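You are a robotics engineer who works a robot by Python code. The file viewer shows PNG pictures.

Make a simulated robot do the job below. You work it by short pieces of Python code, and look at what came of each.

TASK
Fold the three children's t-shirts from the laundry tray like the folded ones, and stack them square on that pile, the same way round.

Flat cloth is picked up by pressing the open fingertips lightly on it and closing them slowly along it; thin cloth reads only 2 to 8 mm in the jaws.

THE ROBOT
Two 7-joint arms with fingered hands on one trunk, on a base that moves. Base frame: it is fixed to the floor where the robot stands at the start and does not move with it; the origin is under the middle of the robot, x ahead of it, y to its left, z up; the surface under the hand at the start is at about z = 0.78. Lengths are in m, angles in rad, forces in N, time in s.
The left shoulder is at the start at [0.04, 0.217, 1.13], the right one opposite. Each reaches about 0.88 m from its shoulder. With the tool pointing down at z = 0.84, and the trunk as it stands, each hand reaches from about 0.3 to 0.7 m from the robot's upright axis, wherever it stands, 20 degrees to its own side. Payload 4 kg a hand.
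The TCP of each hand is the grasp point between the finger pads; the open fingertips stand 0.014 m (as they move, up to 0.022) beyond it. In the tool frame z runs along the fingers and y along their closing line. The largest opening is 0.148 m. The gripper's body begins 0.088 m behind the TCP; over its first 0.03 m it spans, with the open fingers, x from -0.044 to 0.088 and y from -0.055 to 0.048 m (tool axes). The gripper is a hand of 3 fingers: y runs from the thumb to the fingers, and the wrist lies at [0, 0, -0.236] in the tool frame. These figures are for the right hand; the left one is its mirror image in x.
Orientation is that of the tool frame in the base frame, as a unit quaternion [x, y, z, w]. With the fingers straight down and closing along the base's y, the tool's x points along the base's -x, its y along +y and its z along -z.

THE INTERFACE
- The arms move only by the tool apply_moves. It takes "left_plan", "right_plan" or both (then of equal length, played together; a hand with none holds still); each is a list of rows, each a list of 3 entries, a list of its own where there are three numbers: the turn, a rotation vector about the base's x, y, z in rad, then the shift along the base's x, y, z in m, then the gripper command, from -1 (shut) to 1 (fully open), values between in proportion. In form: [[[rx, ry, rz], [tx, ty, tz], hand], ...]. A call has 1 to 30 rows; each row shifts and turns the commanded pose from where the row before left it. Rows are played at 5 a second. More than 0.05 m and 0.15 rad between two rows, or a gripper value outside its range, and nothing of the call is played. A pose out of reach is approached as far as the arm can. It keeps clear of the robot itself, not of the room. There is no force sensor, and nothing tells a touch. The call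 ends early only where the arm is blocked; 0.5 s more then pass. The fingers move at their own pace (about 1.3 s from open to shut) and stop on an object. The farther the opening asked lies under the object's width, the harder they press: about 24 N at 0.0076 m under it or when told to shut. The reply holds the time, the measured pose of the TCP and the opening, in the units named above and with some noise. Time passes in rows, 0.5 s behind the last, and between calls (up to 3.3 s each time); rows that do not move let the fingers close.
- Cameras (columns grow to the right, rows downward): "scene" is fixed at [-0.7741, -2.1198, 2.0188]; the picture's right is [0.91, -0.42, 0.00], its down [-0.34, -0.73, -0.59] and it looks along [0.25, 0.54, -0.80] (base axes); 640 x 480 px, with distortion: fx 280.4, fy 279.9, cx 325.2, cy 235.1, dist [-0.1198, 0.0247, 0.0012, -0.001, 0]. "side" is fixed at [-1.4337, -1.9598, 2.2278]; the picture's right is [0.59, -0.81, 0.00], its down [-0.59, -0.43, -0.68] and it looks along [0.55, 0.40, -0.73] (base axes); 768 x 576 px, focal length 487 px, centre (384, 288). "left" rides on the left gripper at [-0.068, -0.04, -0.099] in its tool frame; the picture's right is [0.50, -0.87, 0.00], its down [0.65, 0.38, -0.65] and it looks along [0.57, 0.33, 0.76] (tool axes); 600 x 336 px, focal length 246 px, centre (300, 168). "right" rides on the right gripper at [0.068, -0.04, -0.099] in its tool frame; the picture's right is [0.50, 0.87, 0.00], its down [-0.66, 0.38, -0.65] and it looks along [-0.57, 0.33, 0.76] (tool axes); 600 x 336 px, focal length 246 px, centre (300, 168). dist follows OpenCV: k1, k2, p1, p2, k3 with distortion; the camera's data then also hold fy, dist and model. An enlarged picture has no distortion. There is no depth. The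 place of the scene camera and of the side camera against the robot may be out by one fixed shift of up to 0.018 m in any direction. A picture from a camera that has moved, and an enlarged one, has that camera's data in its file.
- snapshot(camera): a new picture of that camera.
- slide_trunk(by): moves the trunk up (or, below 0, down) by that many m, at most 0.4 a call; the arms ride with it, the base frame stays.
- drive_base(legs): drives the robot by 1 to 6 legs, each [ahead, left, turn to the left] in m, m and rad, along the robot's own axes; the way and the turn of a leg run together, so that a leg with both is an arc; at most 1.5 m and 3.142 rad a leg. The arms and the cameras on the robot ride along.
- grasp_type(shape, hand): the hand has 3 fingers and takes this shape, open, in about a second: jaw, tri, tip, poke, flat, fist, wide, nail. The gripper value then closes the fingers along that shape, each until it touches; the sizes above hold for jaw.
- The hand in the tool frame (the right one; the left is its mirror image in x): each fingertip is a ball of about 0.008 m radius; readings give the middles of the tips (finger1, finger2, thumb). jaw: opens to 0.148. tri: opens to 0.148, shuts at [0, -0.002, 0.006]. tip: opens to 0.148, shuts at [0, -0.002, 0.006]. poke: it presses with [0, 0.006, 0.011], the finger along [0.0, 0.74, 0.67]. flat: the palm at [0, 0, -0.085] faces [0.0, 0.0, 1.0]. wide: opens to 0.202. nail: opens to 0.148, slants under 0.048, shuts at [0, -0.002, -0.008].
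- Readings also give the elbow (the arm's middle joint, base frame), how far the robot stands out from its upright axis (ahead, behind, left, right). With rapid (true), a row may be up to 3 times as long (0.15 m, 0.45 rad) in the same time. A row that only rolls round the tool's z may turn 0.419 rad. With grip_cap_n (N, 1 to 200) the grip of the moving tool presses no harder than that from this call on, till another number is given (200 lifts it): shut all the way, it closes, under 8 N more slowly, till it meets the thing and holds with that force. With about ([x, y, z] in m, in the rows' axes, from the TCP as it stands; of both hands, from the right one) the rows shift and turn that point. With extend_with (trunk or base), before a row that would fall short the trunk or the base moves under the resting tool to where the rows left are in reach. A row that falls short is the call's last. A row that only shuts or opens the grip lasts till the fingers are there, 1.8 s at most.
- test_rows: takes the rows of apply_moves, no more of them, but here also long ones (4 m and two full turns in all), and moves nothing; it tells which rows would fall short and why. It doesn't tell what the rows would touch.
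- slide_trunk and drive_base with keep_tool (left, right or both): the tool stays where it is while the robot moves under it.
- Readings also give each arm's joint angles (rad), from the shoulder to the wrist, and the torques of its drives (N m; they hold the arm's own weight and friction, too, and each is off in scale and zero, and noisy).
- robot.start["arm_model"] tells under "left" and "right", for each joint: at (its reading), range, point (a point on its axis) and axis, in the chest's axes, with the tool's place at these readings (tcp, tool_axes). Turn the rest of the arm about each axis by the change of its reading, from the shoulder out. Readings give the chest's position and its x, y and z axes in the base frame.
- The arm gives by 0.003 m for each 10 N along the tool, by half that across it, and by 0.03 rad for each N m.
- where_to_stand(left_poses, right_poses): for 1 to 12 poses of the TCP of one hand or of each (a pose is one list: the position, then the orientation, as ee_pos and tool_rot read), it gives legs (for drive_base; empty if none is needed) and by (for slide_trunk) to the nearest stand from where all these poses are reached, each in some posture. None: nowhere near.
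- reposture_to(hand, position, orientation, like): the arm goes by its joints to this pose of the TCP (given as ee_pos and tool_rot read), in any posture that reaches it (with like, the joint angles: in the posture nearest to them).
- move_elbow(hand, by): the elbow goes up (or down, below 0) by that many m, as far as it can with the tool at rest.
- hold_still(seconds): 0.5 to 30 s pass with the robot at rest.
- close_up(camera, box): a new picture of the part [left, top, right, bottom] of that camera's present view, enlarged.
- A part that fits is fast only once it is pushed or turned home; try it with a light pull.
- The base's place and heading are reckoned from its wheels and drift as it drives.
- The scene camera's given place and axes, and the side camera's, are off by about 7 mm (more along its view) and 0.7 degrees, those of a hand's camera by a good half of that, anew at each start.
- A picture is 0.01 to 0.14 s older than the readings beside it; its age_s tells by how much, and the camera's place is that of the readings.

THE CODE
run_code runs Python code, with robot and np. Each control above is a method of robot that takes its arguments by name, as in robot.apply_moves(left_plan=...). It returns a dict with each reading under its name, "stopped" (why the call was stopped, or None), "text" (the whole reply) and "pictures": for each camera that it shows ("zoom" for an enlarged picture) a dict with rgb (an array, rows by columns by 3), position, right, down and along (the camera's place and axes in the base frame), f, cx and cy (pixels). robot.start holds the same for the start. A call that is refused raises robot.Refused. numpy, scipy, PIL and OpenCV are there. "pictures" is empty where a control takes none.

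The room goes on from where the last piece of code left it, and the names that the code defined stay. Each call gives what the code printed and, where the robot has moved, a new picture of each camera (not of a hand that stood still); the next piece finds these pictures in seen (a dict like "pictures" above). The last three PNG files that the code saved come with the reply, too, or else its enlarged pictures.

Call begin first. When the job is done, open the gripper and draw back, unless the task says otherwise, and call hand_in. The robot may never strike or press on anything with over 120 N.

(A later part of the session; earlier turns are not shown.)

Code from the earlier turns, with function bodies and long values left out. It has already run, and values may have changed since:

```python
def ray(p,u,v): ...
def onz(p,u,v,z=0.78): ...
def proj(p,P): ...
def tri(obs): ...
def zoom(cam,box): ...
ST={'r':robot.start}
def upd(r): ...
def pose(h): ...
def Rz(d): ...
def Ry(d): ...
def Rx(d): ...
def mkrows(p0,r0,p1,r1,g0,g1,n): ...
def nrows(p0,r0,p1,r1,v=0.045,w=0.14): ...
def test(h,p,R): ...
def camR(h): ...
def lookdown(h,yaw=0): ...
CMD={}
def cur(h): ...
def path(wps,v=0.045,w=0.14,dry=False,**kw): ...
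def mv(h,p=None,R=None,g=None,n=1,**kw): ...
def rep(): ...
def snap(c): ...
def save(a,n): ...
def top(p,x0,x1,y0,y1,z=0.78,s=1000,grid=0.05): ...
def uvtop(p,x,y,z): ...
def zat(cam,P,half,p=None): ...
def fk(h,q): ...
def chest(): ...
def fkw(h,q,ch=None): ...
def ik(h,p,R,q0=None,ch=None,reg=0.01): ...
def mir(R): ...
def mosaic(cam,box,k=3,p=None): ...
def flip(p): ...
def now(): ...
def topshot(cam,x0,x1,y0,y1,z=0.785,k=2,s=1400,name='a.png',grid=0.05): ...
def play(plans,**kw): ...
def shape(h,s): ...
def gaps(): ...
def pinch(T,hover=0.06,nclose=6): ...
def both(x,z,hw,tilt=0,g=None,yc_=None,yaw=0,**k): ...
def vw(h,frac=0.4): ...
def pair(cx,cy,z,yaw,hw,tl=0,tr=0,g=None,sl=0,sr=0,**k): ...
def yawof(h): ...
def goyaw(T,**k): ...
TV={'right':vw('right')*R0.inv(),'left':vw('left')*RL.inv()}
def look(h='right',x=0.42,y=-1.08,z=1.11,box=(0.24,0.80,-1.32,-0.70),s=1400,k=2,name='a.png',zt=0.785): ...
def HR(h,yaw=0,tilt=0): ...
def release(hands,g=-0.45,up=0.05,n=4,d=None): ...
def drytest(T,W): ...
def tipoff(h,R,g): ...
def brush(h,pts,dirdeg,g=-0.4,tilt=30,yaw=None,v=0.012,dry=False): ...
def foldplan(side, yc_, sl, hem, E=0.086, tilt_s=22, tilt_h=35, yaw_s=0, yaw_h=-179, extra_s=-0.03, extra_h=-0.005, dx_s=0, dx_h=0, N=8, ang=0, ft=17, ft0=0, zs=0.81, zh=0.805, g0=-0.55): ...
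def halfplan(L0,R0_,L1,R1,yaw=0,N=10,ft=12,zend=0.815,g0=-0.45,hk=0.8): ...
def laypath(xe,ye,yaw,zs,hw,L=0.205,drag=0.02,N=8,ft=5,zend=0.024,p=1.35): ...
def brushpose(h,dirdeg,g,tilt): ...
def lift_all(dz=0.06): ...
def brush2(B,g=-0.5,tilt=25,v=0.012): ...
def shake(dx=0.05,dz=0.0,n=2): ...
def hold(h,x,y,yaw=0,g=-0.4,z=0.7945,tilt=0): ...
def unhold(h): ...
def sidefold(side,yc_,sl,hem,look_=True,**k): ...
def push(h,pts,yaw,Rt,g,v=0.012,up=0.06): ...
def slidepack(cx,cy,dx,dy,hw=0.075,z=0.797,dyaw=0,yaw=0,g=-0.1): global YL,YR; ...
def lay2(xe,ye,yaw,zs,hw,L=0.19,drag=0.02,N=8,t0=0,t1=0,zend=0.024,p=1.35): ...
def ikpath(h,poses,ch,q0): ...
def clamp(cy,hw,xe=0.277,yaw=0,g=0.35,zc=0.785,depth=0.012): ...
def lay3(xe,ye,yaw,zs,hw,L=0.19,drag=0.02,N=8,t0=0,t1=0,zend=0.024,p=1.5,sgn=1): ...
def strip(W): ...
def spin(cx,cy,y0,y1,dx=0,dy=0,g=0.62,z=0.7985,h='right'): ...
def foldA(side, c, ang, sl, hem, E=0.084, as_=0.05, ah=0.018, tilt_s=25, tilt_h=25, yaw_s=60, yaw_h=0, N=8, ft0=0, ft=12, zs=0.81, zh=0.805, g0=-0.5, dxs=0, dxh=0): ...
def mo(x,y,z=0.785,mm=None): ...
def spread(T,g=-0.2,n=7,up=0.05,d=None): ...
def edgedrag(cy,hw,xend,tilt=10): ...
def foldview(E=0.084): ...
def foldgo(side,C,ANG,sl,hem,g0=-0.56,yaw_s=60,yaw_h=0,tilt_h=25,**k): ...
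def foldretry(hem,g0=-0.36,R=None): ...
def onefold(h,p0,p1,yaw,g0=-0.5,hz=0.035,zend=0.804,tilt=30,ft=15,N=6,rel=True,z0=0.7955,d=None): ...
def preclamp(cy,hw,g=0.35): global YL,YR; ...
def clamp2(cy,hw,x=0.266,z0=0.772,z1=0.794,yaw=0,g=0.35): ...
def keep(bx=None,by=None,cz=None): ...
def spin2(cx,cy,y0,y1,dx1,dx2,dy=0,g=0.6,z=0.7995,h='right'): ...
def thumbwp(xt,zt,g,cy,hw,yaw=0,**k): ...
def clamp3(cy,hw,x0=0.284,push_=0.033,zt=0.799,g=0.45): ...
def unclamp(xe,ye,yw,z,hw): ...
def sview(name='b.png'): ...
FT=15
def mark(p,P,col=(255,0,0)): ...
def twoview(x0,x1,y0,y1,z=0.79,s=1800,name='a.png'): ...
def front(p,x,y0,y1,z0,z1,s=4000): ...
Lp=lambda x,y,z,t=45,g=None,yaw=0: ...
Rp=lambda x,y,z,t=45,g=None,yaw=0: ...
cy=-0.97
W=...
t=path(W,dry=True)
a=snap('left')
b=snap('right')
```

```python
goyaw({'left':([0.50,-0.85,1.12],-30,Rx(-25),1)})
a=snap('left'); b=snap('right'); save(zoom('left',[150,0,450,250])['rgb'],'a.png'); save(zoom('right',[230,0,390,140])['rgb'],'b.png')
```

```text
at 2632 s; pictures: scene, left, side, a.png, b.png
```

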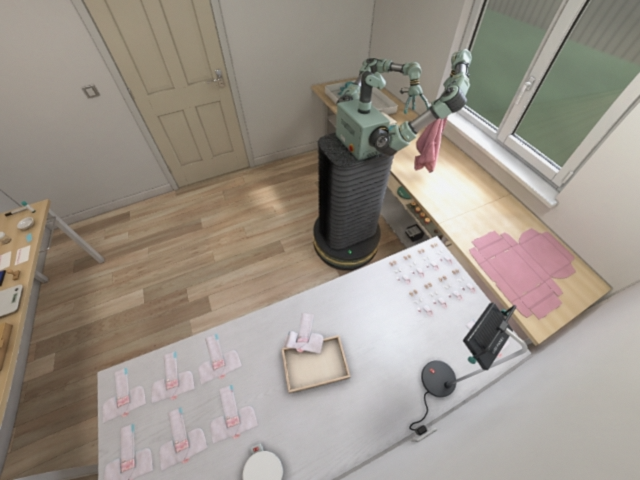

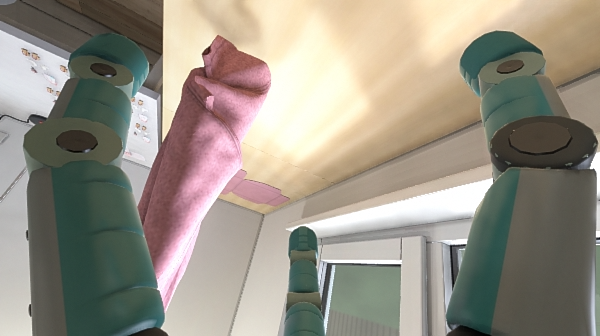

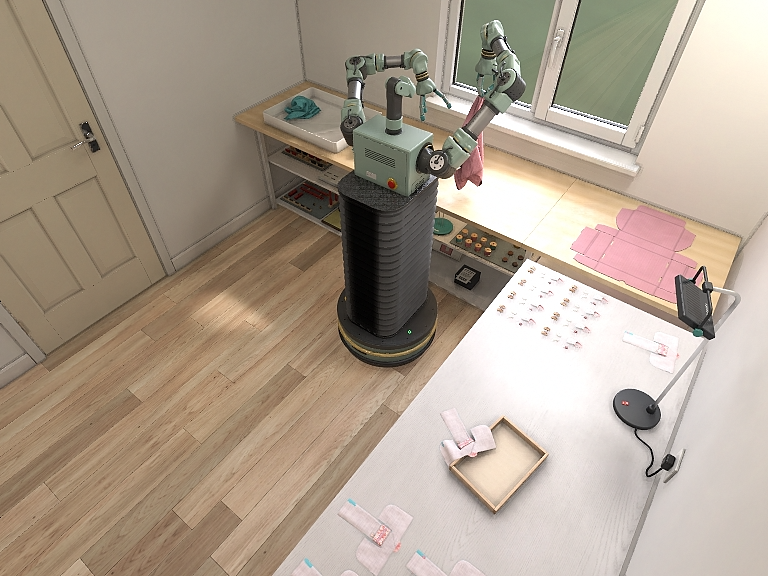

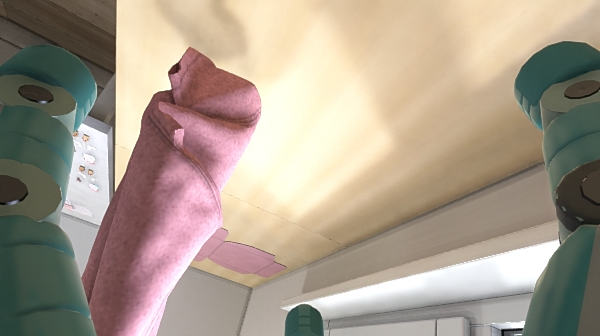

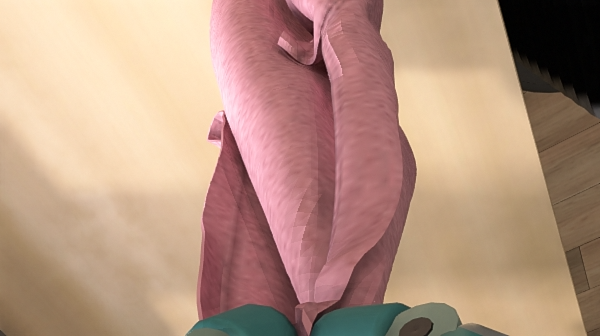

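```python
goyaw({'left':([0.42,-0.58,1.10],0,None,1)})
W=[{'right':([0.50,-0.90,1.32],HR('right',40),None)},{'right':([0.49,-0.94,1.20],None,None)},{'right':([0.46,-1.10,0.98],None,None)},{'right':([0.42,-1.25,0.86],None,None)},{'right':([0.40,-1.30,0.82],None,None),'v':0.03}]
t=path(W,dry=True,v=0.06); print(t[:300])
if 'short' not in t:
    path(W); print(gaps())
    goyaw({'left':([0.50,-0.97,1.08],0,TV['left'],1)}); shape('left','wide')
    mL=topshot('left',0.30,0.66,-1.32,-0.78,z=0.805,s=2000); print(mL['position'],now())
```

```text
right hand would fall short: row 4 (row 4: the arm would meet the robot's body; short by 0.015 m and 0.017 rad; another posture of the arm reaches the last pose; with extend_with the robot looks for a place from which the rows are in reach)
right fingertips at the last pose, as now bent (base frame)
at 2635 s; pictures: scene, left, side
```

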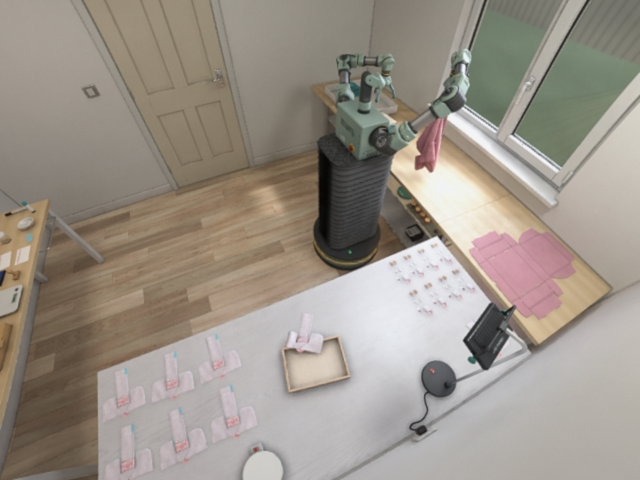

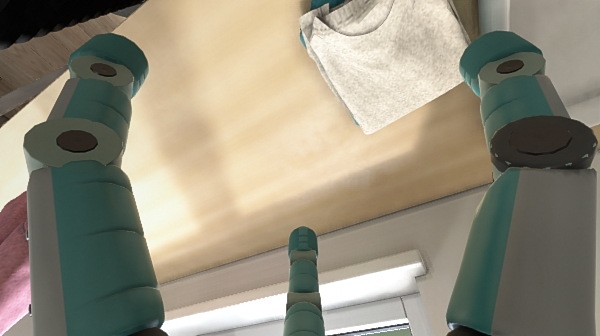

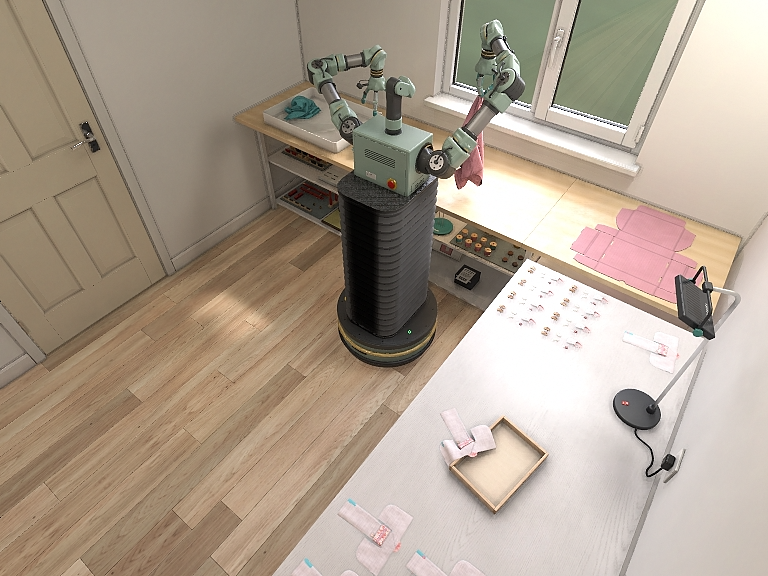

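```python
W=[{'right':([0.48,-1.02,1.29],HR('right',35),None)},{'right':([0.48,-1.03,1.19],None,None)},{'right':([0.46,-1.15,0.98],None,None)},{'right':([0.42,-1.28,0.86],None,None)},{'right':([0.40,-1.33,0.82],None,None),'v':0.03}]
t=path(W,dry=True); print(t[:300])
if 'short' not in t:
    path(W); print(gaps())
    goyaw({'left':([0.50,-1.0,1.08],0,TV['left'],1)}); shape('left','wide')
    mL=topshot('left',0.30,0.66,-1.34,-0.80,z=0.805,s=2000); print(mL['position'],now())
```

```text
every row is in reach
right fingertips at the last pose, as now bent (base frame): [[0.39, -1.332, 0.817], [0.403, -1.324, 0.817], [0.405, -1.339, 0.817]]
(0.1461, 0.0133)
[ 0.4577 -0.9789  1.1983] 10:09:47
at 2644 s; pictures: scene, right, left, side, a.png
```

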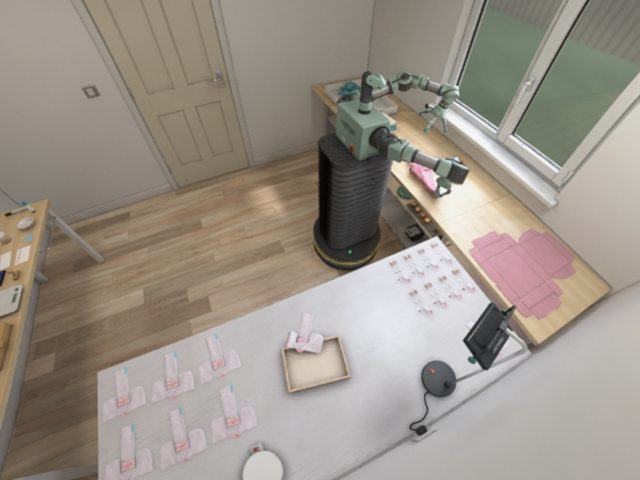

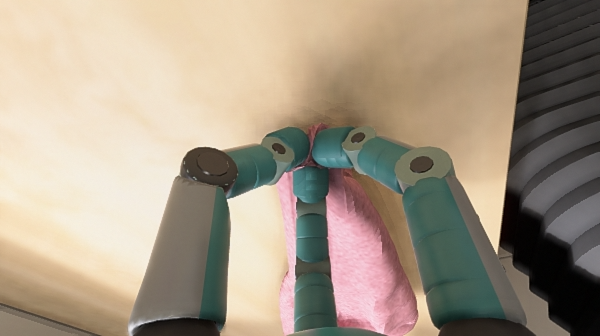

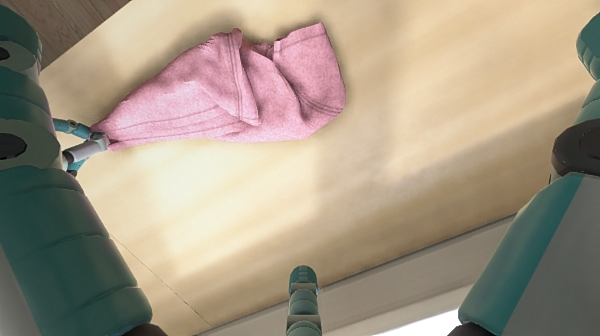

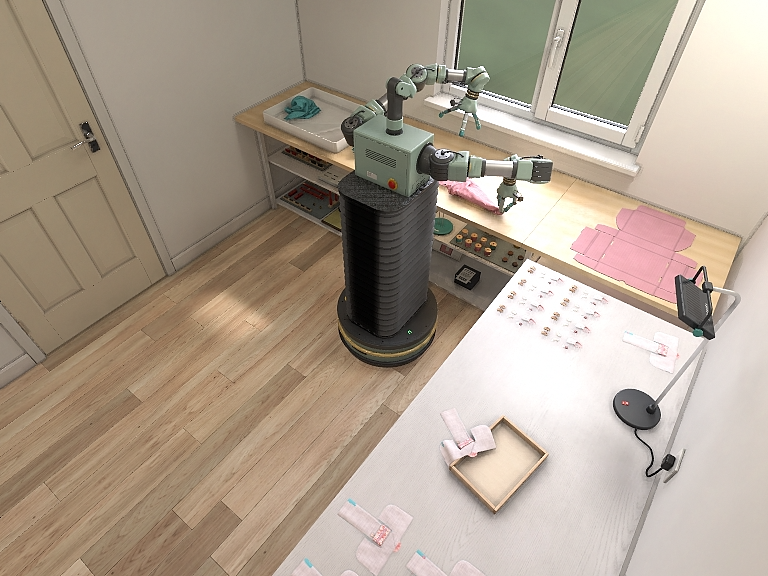

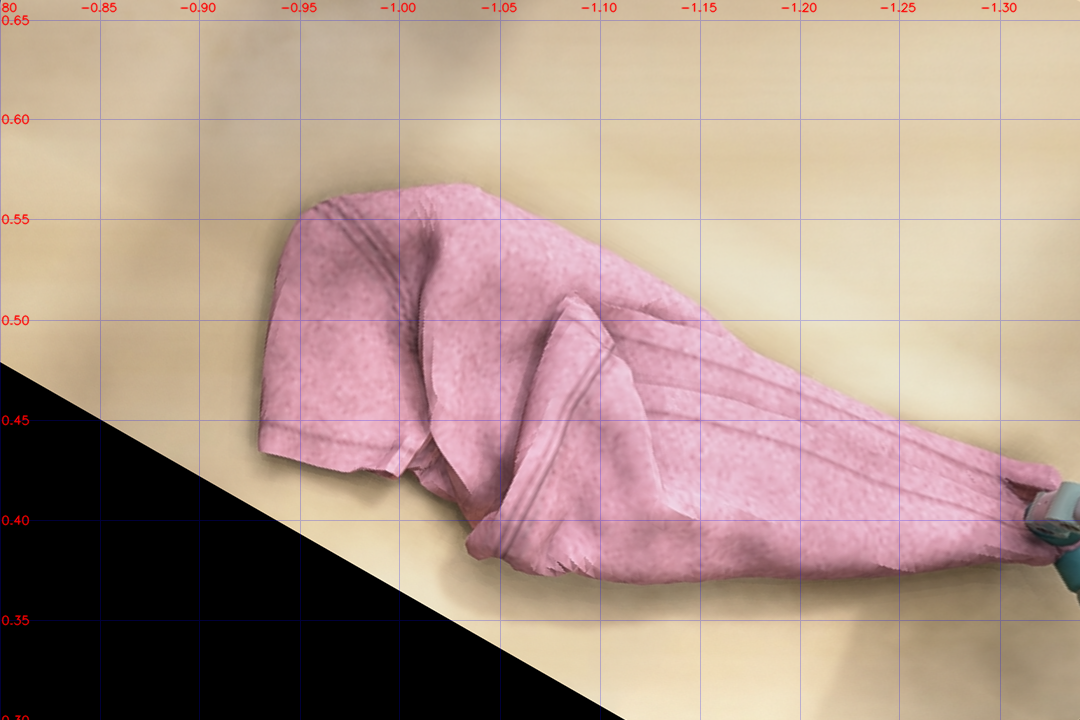

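```python
mA=mL
path([{'left':([0.58,-1.12,1.02],None,None)}])
mB=snap('left'); mB=mosaic('left',[*proj(mB,[[x,y,0.82] for x in (0.40,0.55) for y in (-1.17,-1.02)]).min(0),*proj(mB,[[x,y,0.82] for x in (0.40,0.55) for y in (-1.17,-1.02)]).max(0)],1,mB)
save(np.hstack([top(p,0.40,0.55,-1.17,-1.02,0.825,4000,0.025) for p in (mA,mB)]),'a.png'); print(mA['position'],mB['position'])
def tri2(pa,A,pb,B,z):
    ua=proj(pa,[[*A,z]])[0]; ub=proj(pb,[[*B,z]])[0]; return tri([(pa,*ua),(pb,*ub)])
```

```text
!! ['left hand out of reach, approached as far as the arm can: row 2 (row 2: joint 2 at its end (1 is at the shoulder); short by 0.03 m and 0.0 rad)']
[ 0.4577 -0.9789  1.1983] [ 0.4864 -1.0181  1.1791]
at 2646 s; pictures: scene, left, side, a.png
```

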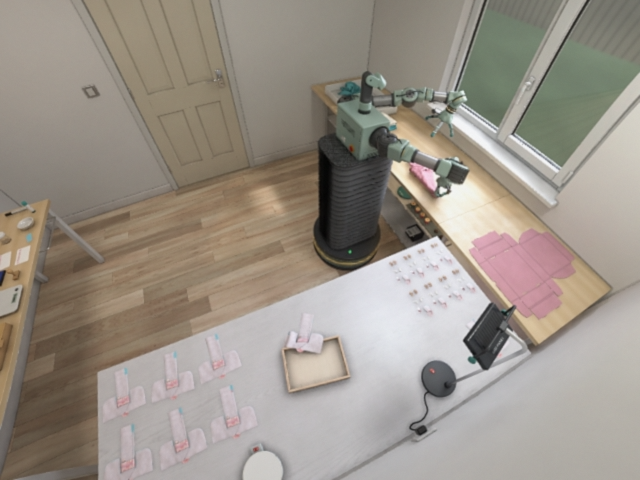

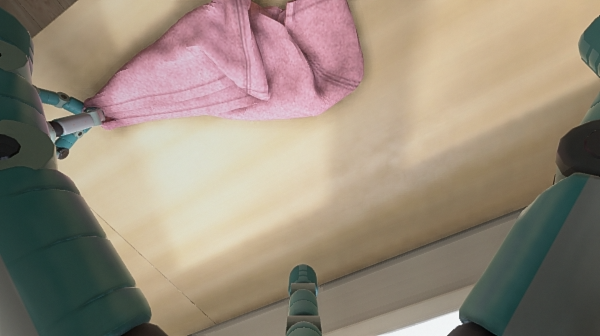

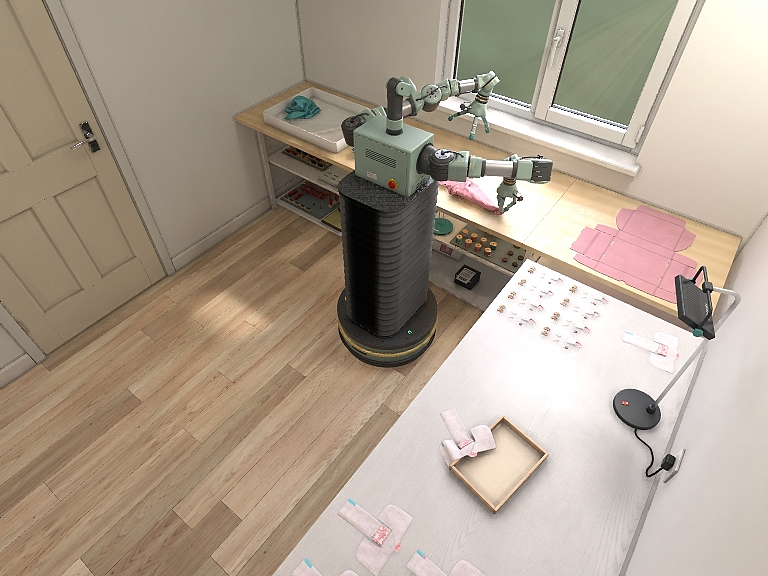

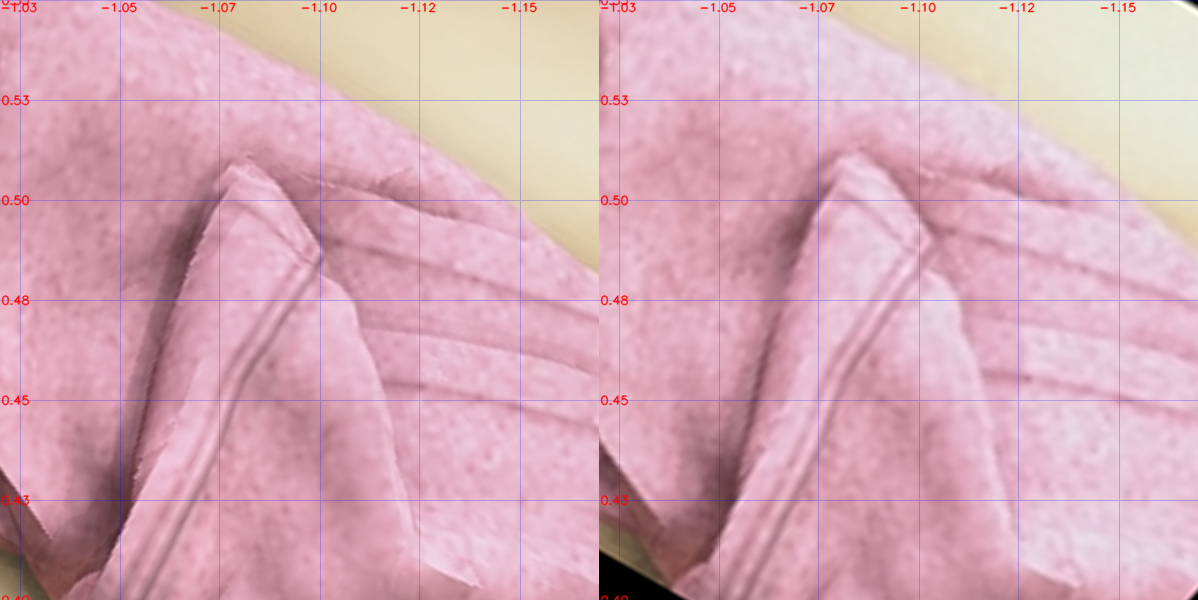

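```python
shape('left','jaw')
path([{'left':([0.50,-0.98,1.03],None,None)}])
upd(robot.drive_base(legs=[[0,-0.07,0]],keep_tool='right')); CMD.clear(); print(ST['r']['robot x, y, heading'],ST['r']['right_ee_pos'])
goyaw({'left':([0.478,-1.088,0.90],-20,None,-0.5)})
pinch({'left':([0.478,-1.088,0.809],HR('left',-20),-0.5)},nclose=6)
path([{'left':([0.48,-1.08,0.88],None,None),'v':0.03}]); print(gaps())
save(zoom('side',[440,160,520,220]),'c.png'); print(now())
```

```text
[-0.0057, -1.0227, 0.003] [0.3992, -1.3321, 0.8198]
pinch {'left': ([0.4778, -1.0891, 0.8097], 0.0189)}
(0.0183, 0.0133)
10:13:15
at 2659 s; pictures: scene, left, side, c.png
```

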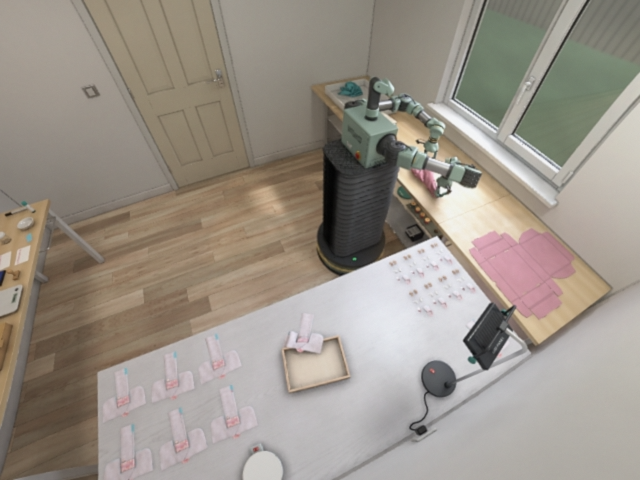

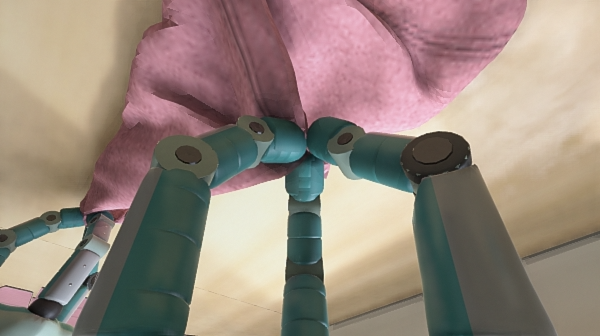

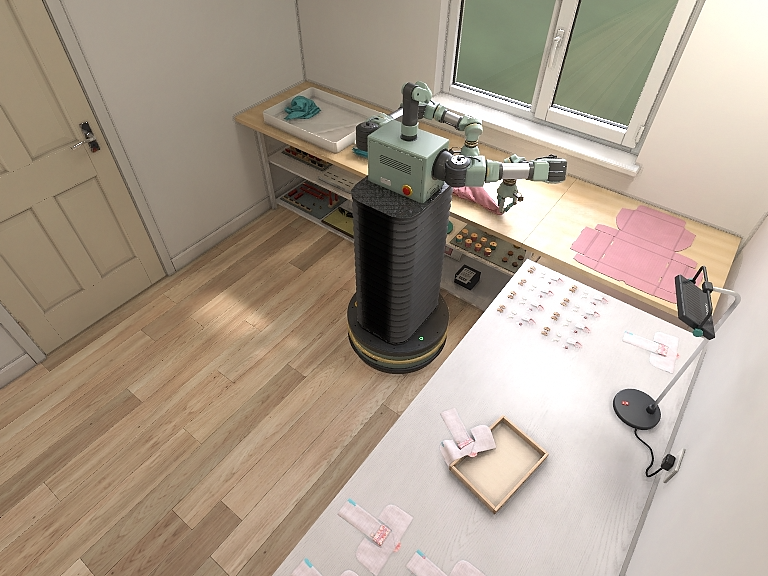

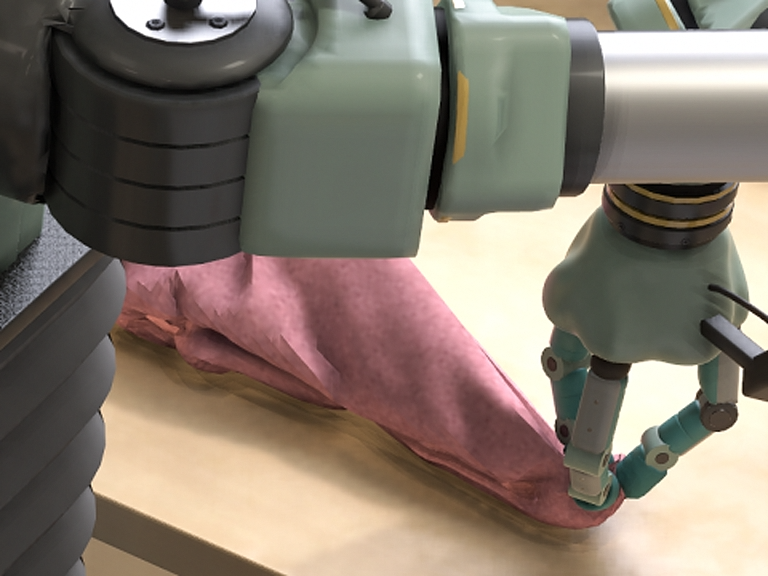

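```python
YL,YR=-20,30; cy=-1.0
W=[{'left':([0.47,-1.03,0.98],None,None),'right':([0.42,-1.27,0.96],None,None),'v':0.04},pair(0.45,cy-0.04,1.15,0,0.128),pair(0.45,cy,1.29,0,0.132)]
t=path(W,dry=True); print(t[:300])
if 'short' not in t:
    path(W); print(gaps())
    save(zoom('side',[410,60,550,200]),'b.png'); save(zoom('scene',[380,80,490,185]),'c.png'); print(now())
```

```text
every row is in reach
left fingertips at the last pose, as now bent (base frame): [[0.443, -0.87, 1.289], [0.456, -0.875, 1.289], [0.455, -0.858, 1.287]]
right fingertips at the last pose, as now bent (base frame): [[0.44, -1.132, 1.287], [0.454, -1.126, 1.287], [0.454, -1.14, 1.286]]
(0.0183, 0.0133)
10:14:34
at 2665 s; pictures: scene, right, left, side, b.png, c.png
```

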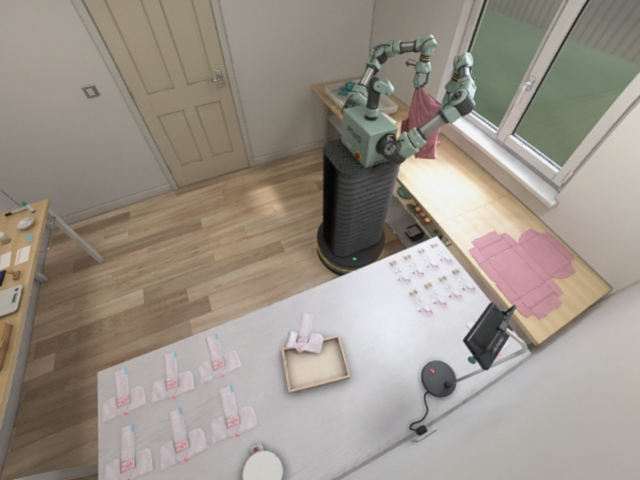

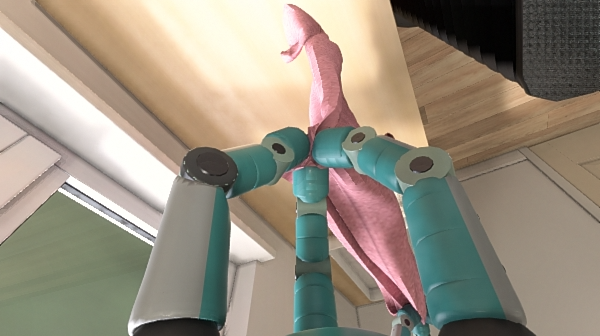

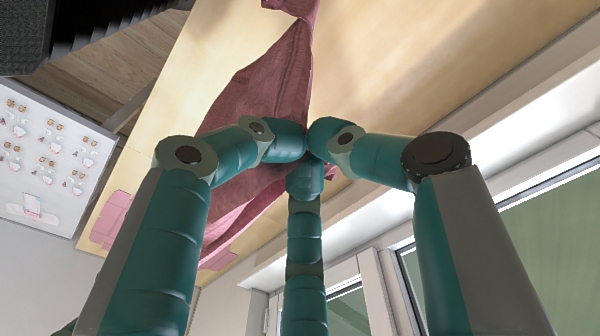

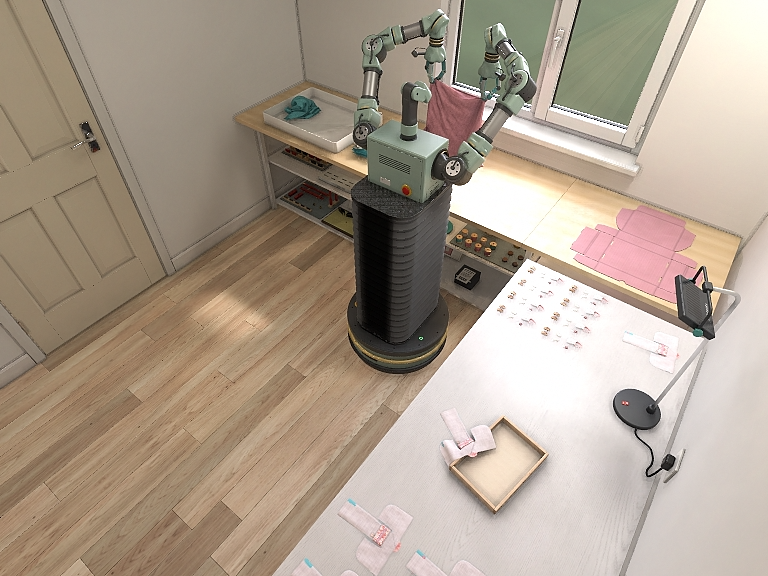

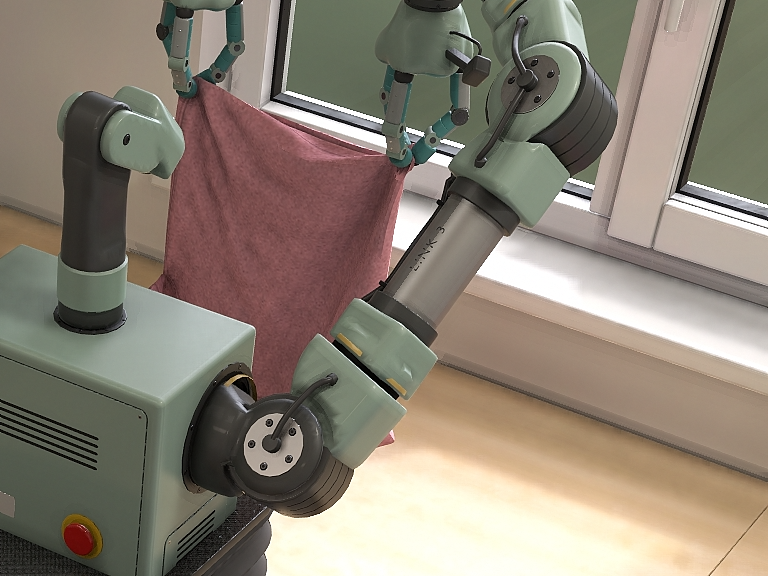

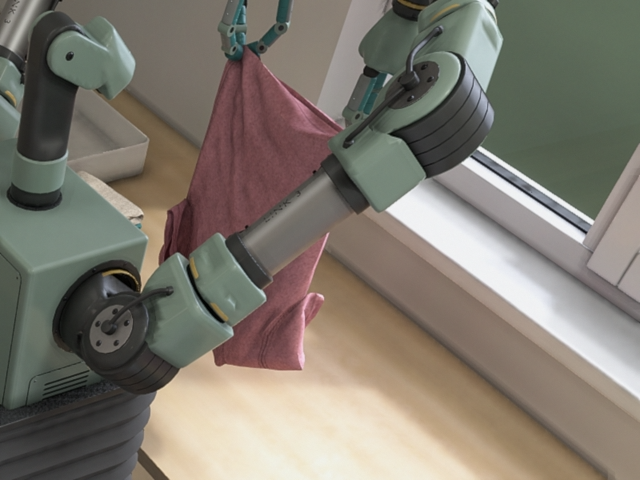

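```python
shake(dx=0.04,n=1); print(gaps())
if min(gaps())>0.005:
    ok=edgedrag(cy,0.132,0.665,tilt=4); print(ok)
    a,b=twoview(0.22,0.74,cy-0.30,cy+0.30,z=0.785,s=1100)
    z=zoom('scene',[385,122,475,192]); save(z,'b.png'); print(now())
```

```text
(0.0183, 0.0133)
(0.0183, 0.0133)
True
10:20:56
at 2686 s; pictures: scene, right, left, side, a.png, b.png
```

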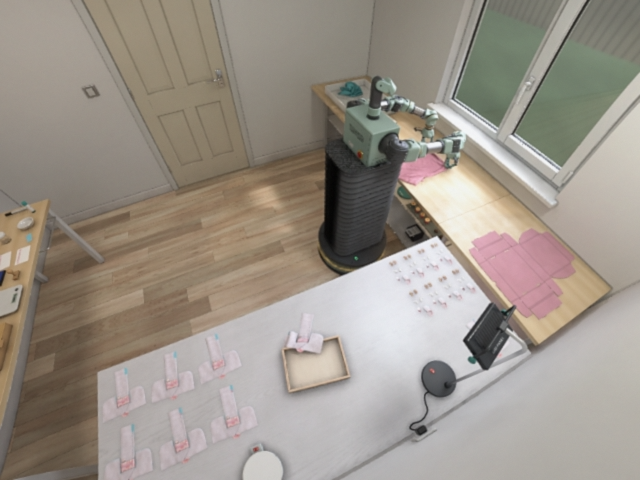

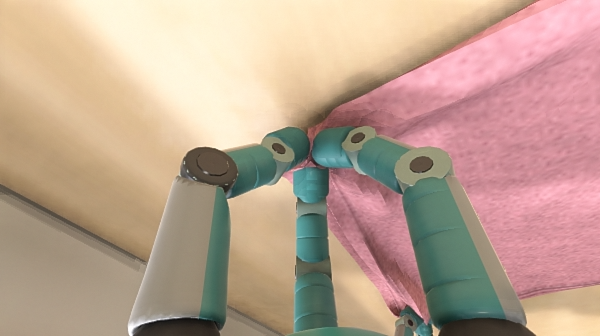

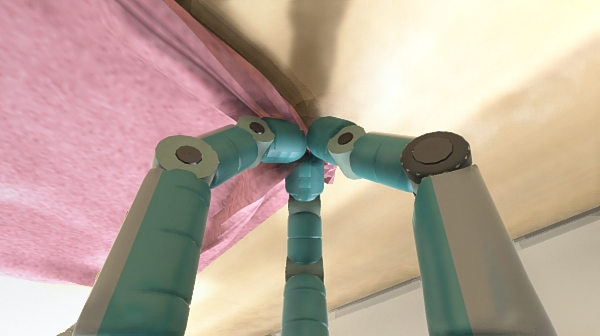

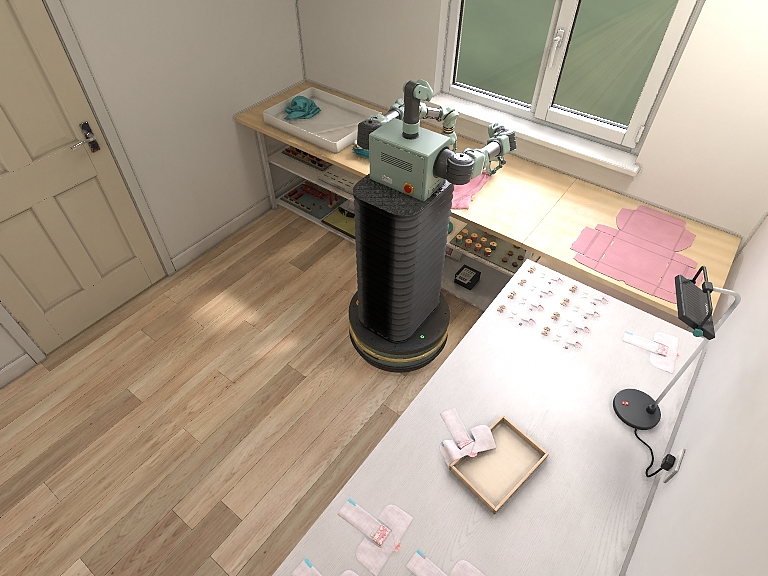

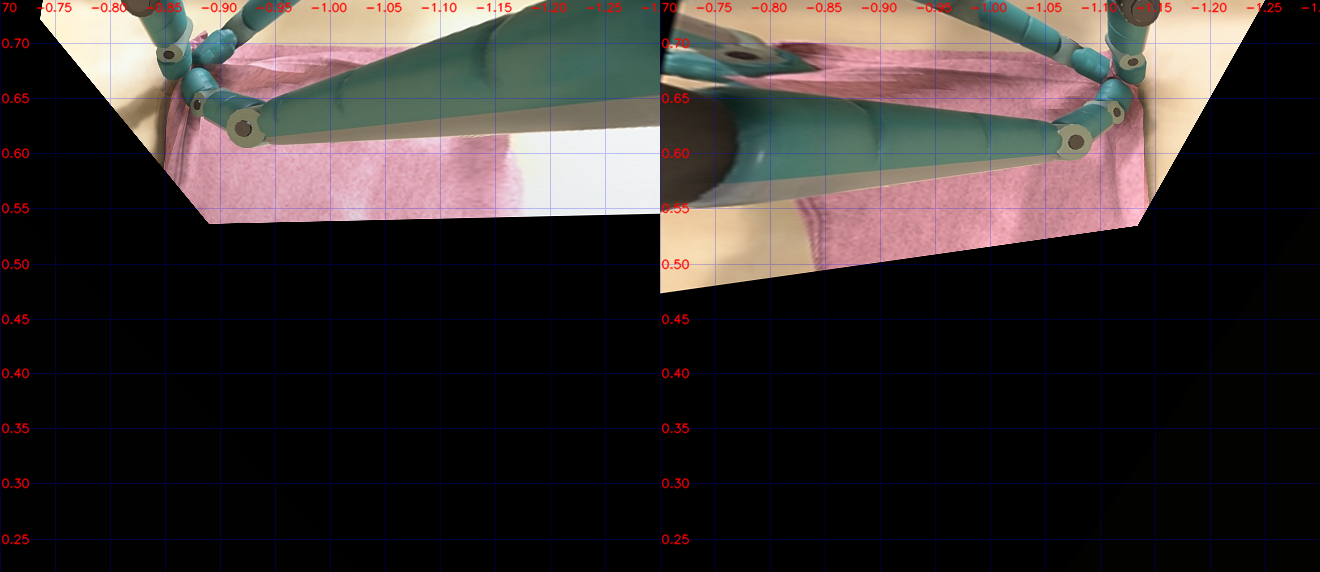

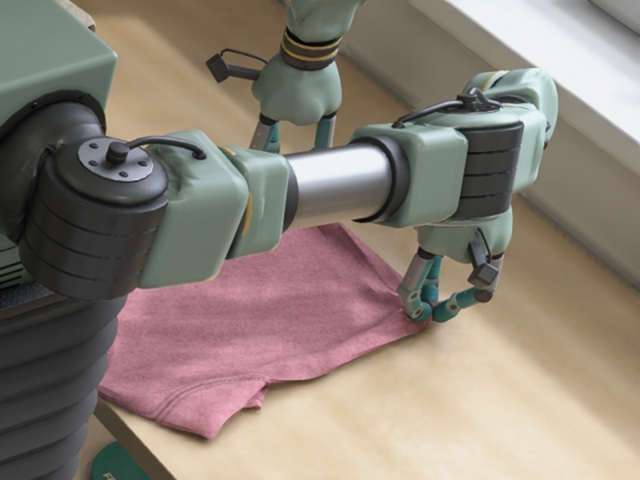

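```python
path([pair(0.665,cy,0.80,0,0.132,4,4,v=0.01)])
release(['left','right'],g=-0.3,up=0.06,n=5,d={'left':[-0.005,0,0],'right':[-0.005,0,0]})
m=look(x=0.42,y=-1.08,box=(0.24,0.74,-1.30,-0.70),s=1800); print(now())
```

```text
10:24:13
at 2700 s; pictures: scene, right, left, side, a.png
```

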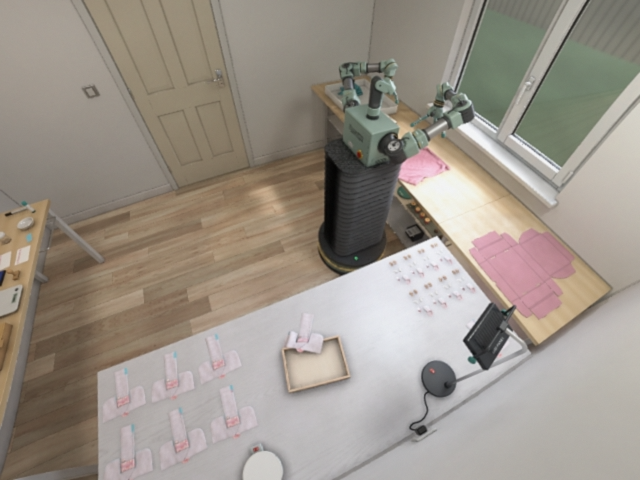

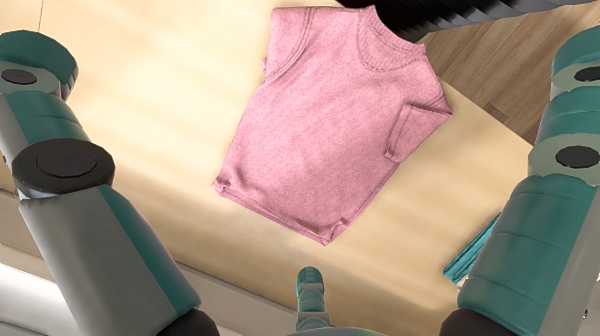

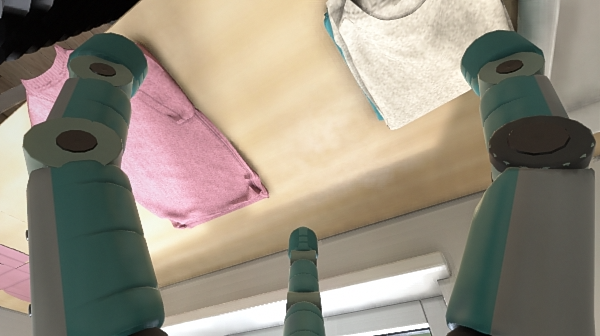

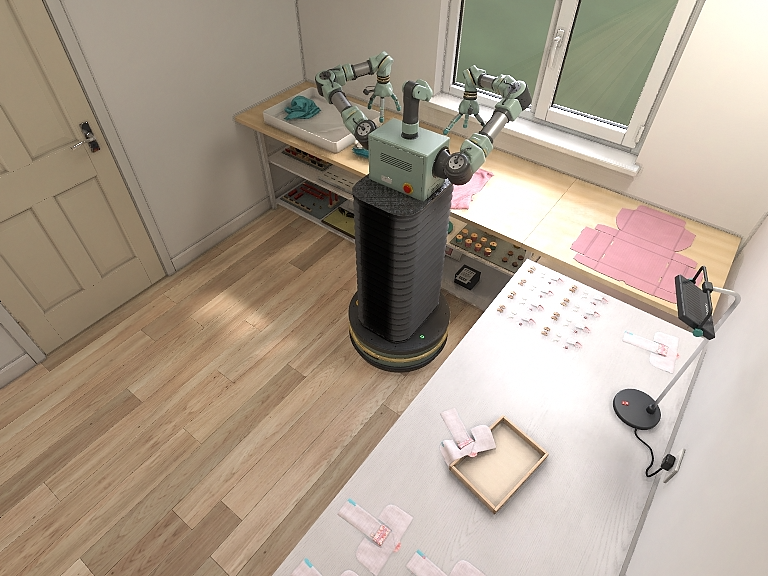

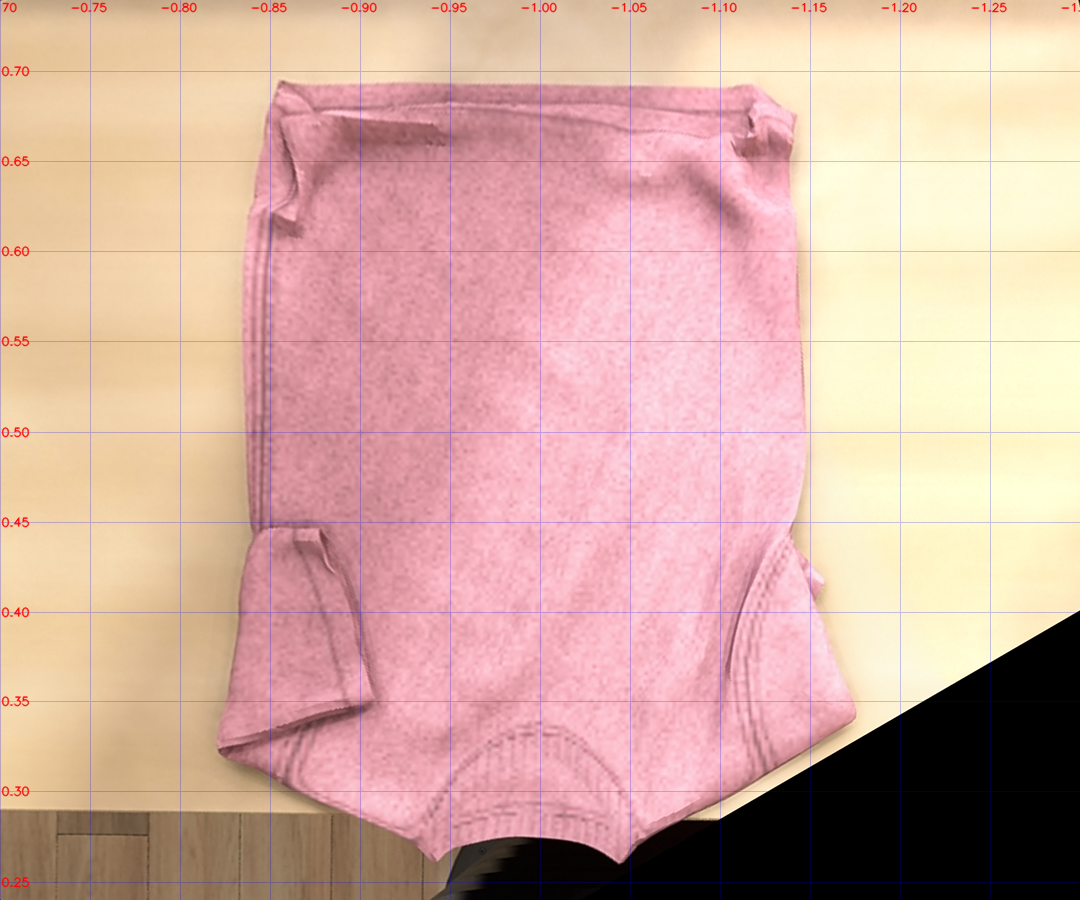

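```python
def foldgo2(side,C,ANG,sl,hem,send=None,zp=0.7955,dyaw=0,g0=-0.47,gs=None,yaw_s=60,yaw_h=0,tilt_h=8,hz=0.035,zs=0.808,**k):
    shape('right','jaw'); shape('left','jaw'); gs=gs or g0
    T,W,hs,hh,ys,yh,n=foldA(side,C,ANG,sl,hem,ft0=0,tilt_h=tilt_h,ft=FT,yaw_s=yaw_s,yaw_h=yaw_h,g0=g0,zs=zs,**k)
    T[hs]=([sl[0],sl[1],zp],T[hs][1],gs); N=len(W)
    for i,w in enumerate(W,1):
        p=w[hs][0]
        if send is not None:
            a=np.pi*i/N; s=(1-np.cos(a))/2; p=[*(np.array(sl)+(np.array(send)-sl)*s),0.812+(zs-0.812)*i/N+hz*np.sin(a)]
        w[hs]=(p,Rx(side*25)*HR(hs,ys+dyaw*i/N),None)
    RS=Rx(side*25)*HR(hs,ys)
    goyaw({hh:([0.57,C[1]+side*0.34,0.95],yh,None,g0),hs:([sl[0],C[1]+side*0.10,0.90],ys,None,gs)})
    lean={hs:([sl[0],sl[1]-side*0.002,0.812],RS,None)}
    seq=[{hs:(np.array(T[hs][0]),T[hs][1],None)},lean,{hh:([hem[0],hem[1],0.855],T[hh][1],None)},{hh:(np.array(T[hh][0]),T[hh][1],None)}]+[{k_:v for k_,v in w.items() if k_!='n'} for w in W]
    t=path(seq,dry=True,v=0.2,w=0.6)
    if 'short' in t: print(t[:700]); return None
    F=dict(T=T,W=W,hs=hs,hh=hh,side=side,n=n,C=C,ANG=ANG,lean=lean); globals()['F']=F
    pinch({hs:T[hs]},nclose=7); path([{**lean,'n':4}])
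    if ST['r'][hs+'_finger_gap']<0.004: print('sleeve missed',gaps()); return None
    if not pinch({hh:T[hh]},nclose=7): return None
    path(W[:2]); print(gaps())
    if min(gaps())<0.004: return None
    path(W[2:]); print(gaps(),np.round(W[-1][hs][0],3),np.round(W[-1][hh][0],3)); foldview(); return F
FT=10
C=np.array([0.5,-0.995])
r=foldgo2(1,C,0,(0.388,-0.868),(0.66,-0.871),send=(0.398,-1.008),zp=0.801,dyaw=18,gs=-0.5,yaw_s=50,ah=-0.02,zh=0.806); print(now())
```

```text
pinch {'right': ([0.387, -0.8671, 0.8031], 0.0)}
sleeve missed (0.0406, 0.0)
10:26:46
at 2712 s; pictures: scene, right, left, side
```

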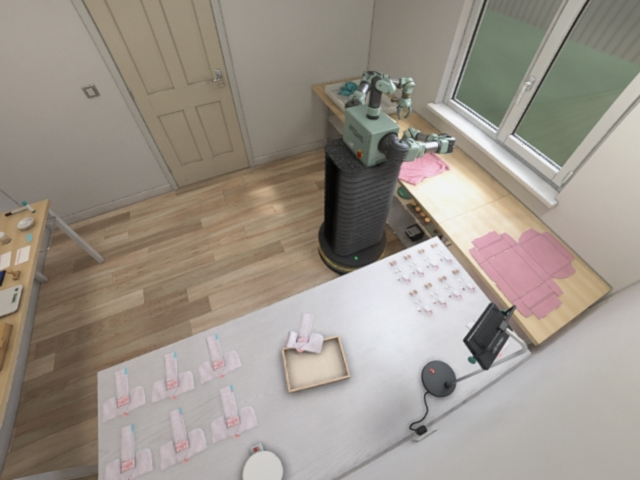

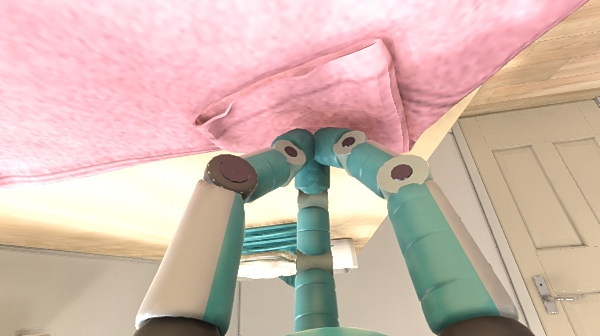

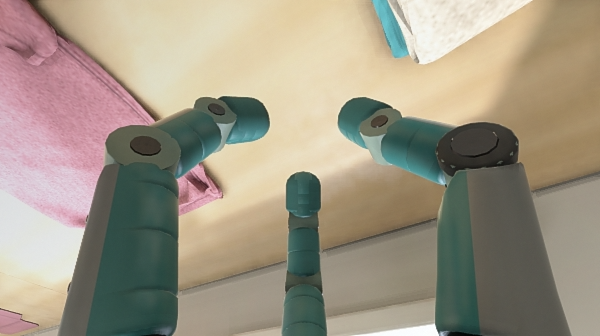

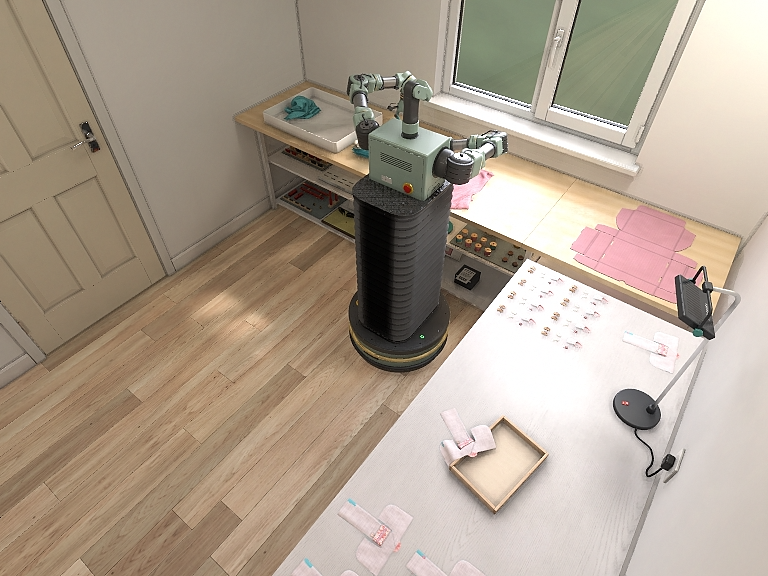

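```python
path([{'right':(cur('right')[0]+[0,0,0.04],None,None)}])
r=foldgo2(1,C,0,(0.388,-0.868),(0.66,-0.871),send=(0.398,-1.008),zp=0.797,dyaw=18,gs=-0.45,yaw_s=50,ah=-0.02,zh=0.806); print(now())
```

```text
pinch {'right': ([0.3861, -0.8681, 0.7985], 0.0158)}
pinch {'left': ([0.6607, -0.8694, 0.7973], 0.0177)}
(0.0177, 0.014)
(0.017, 0.014) [ 0.398 -1.008  0.808] [ 0.66  -0.971  0.806]
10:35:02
at 2739 s; pictures: scene, right, left, side, a.png, c.png
```

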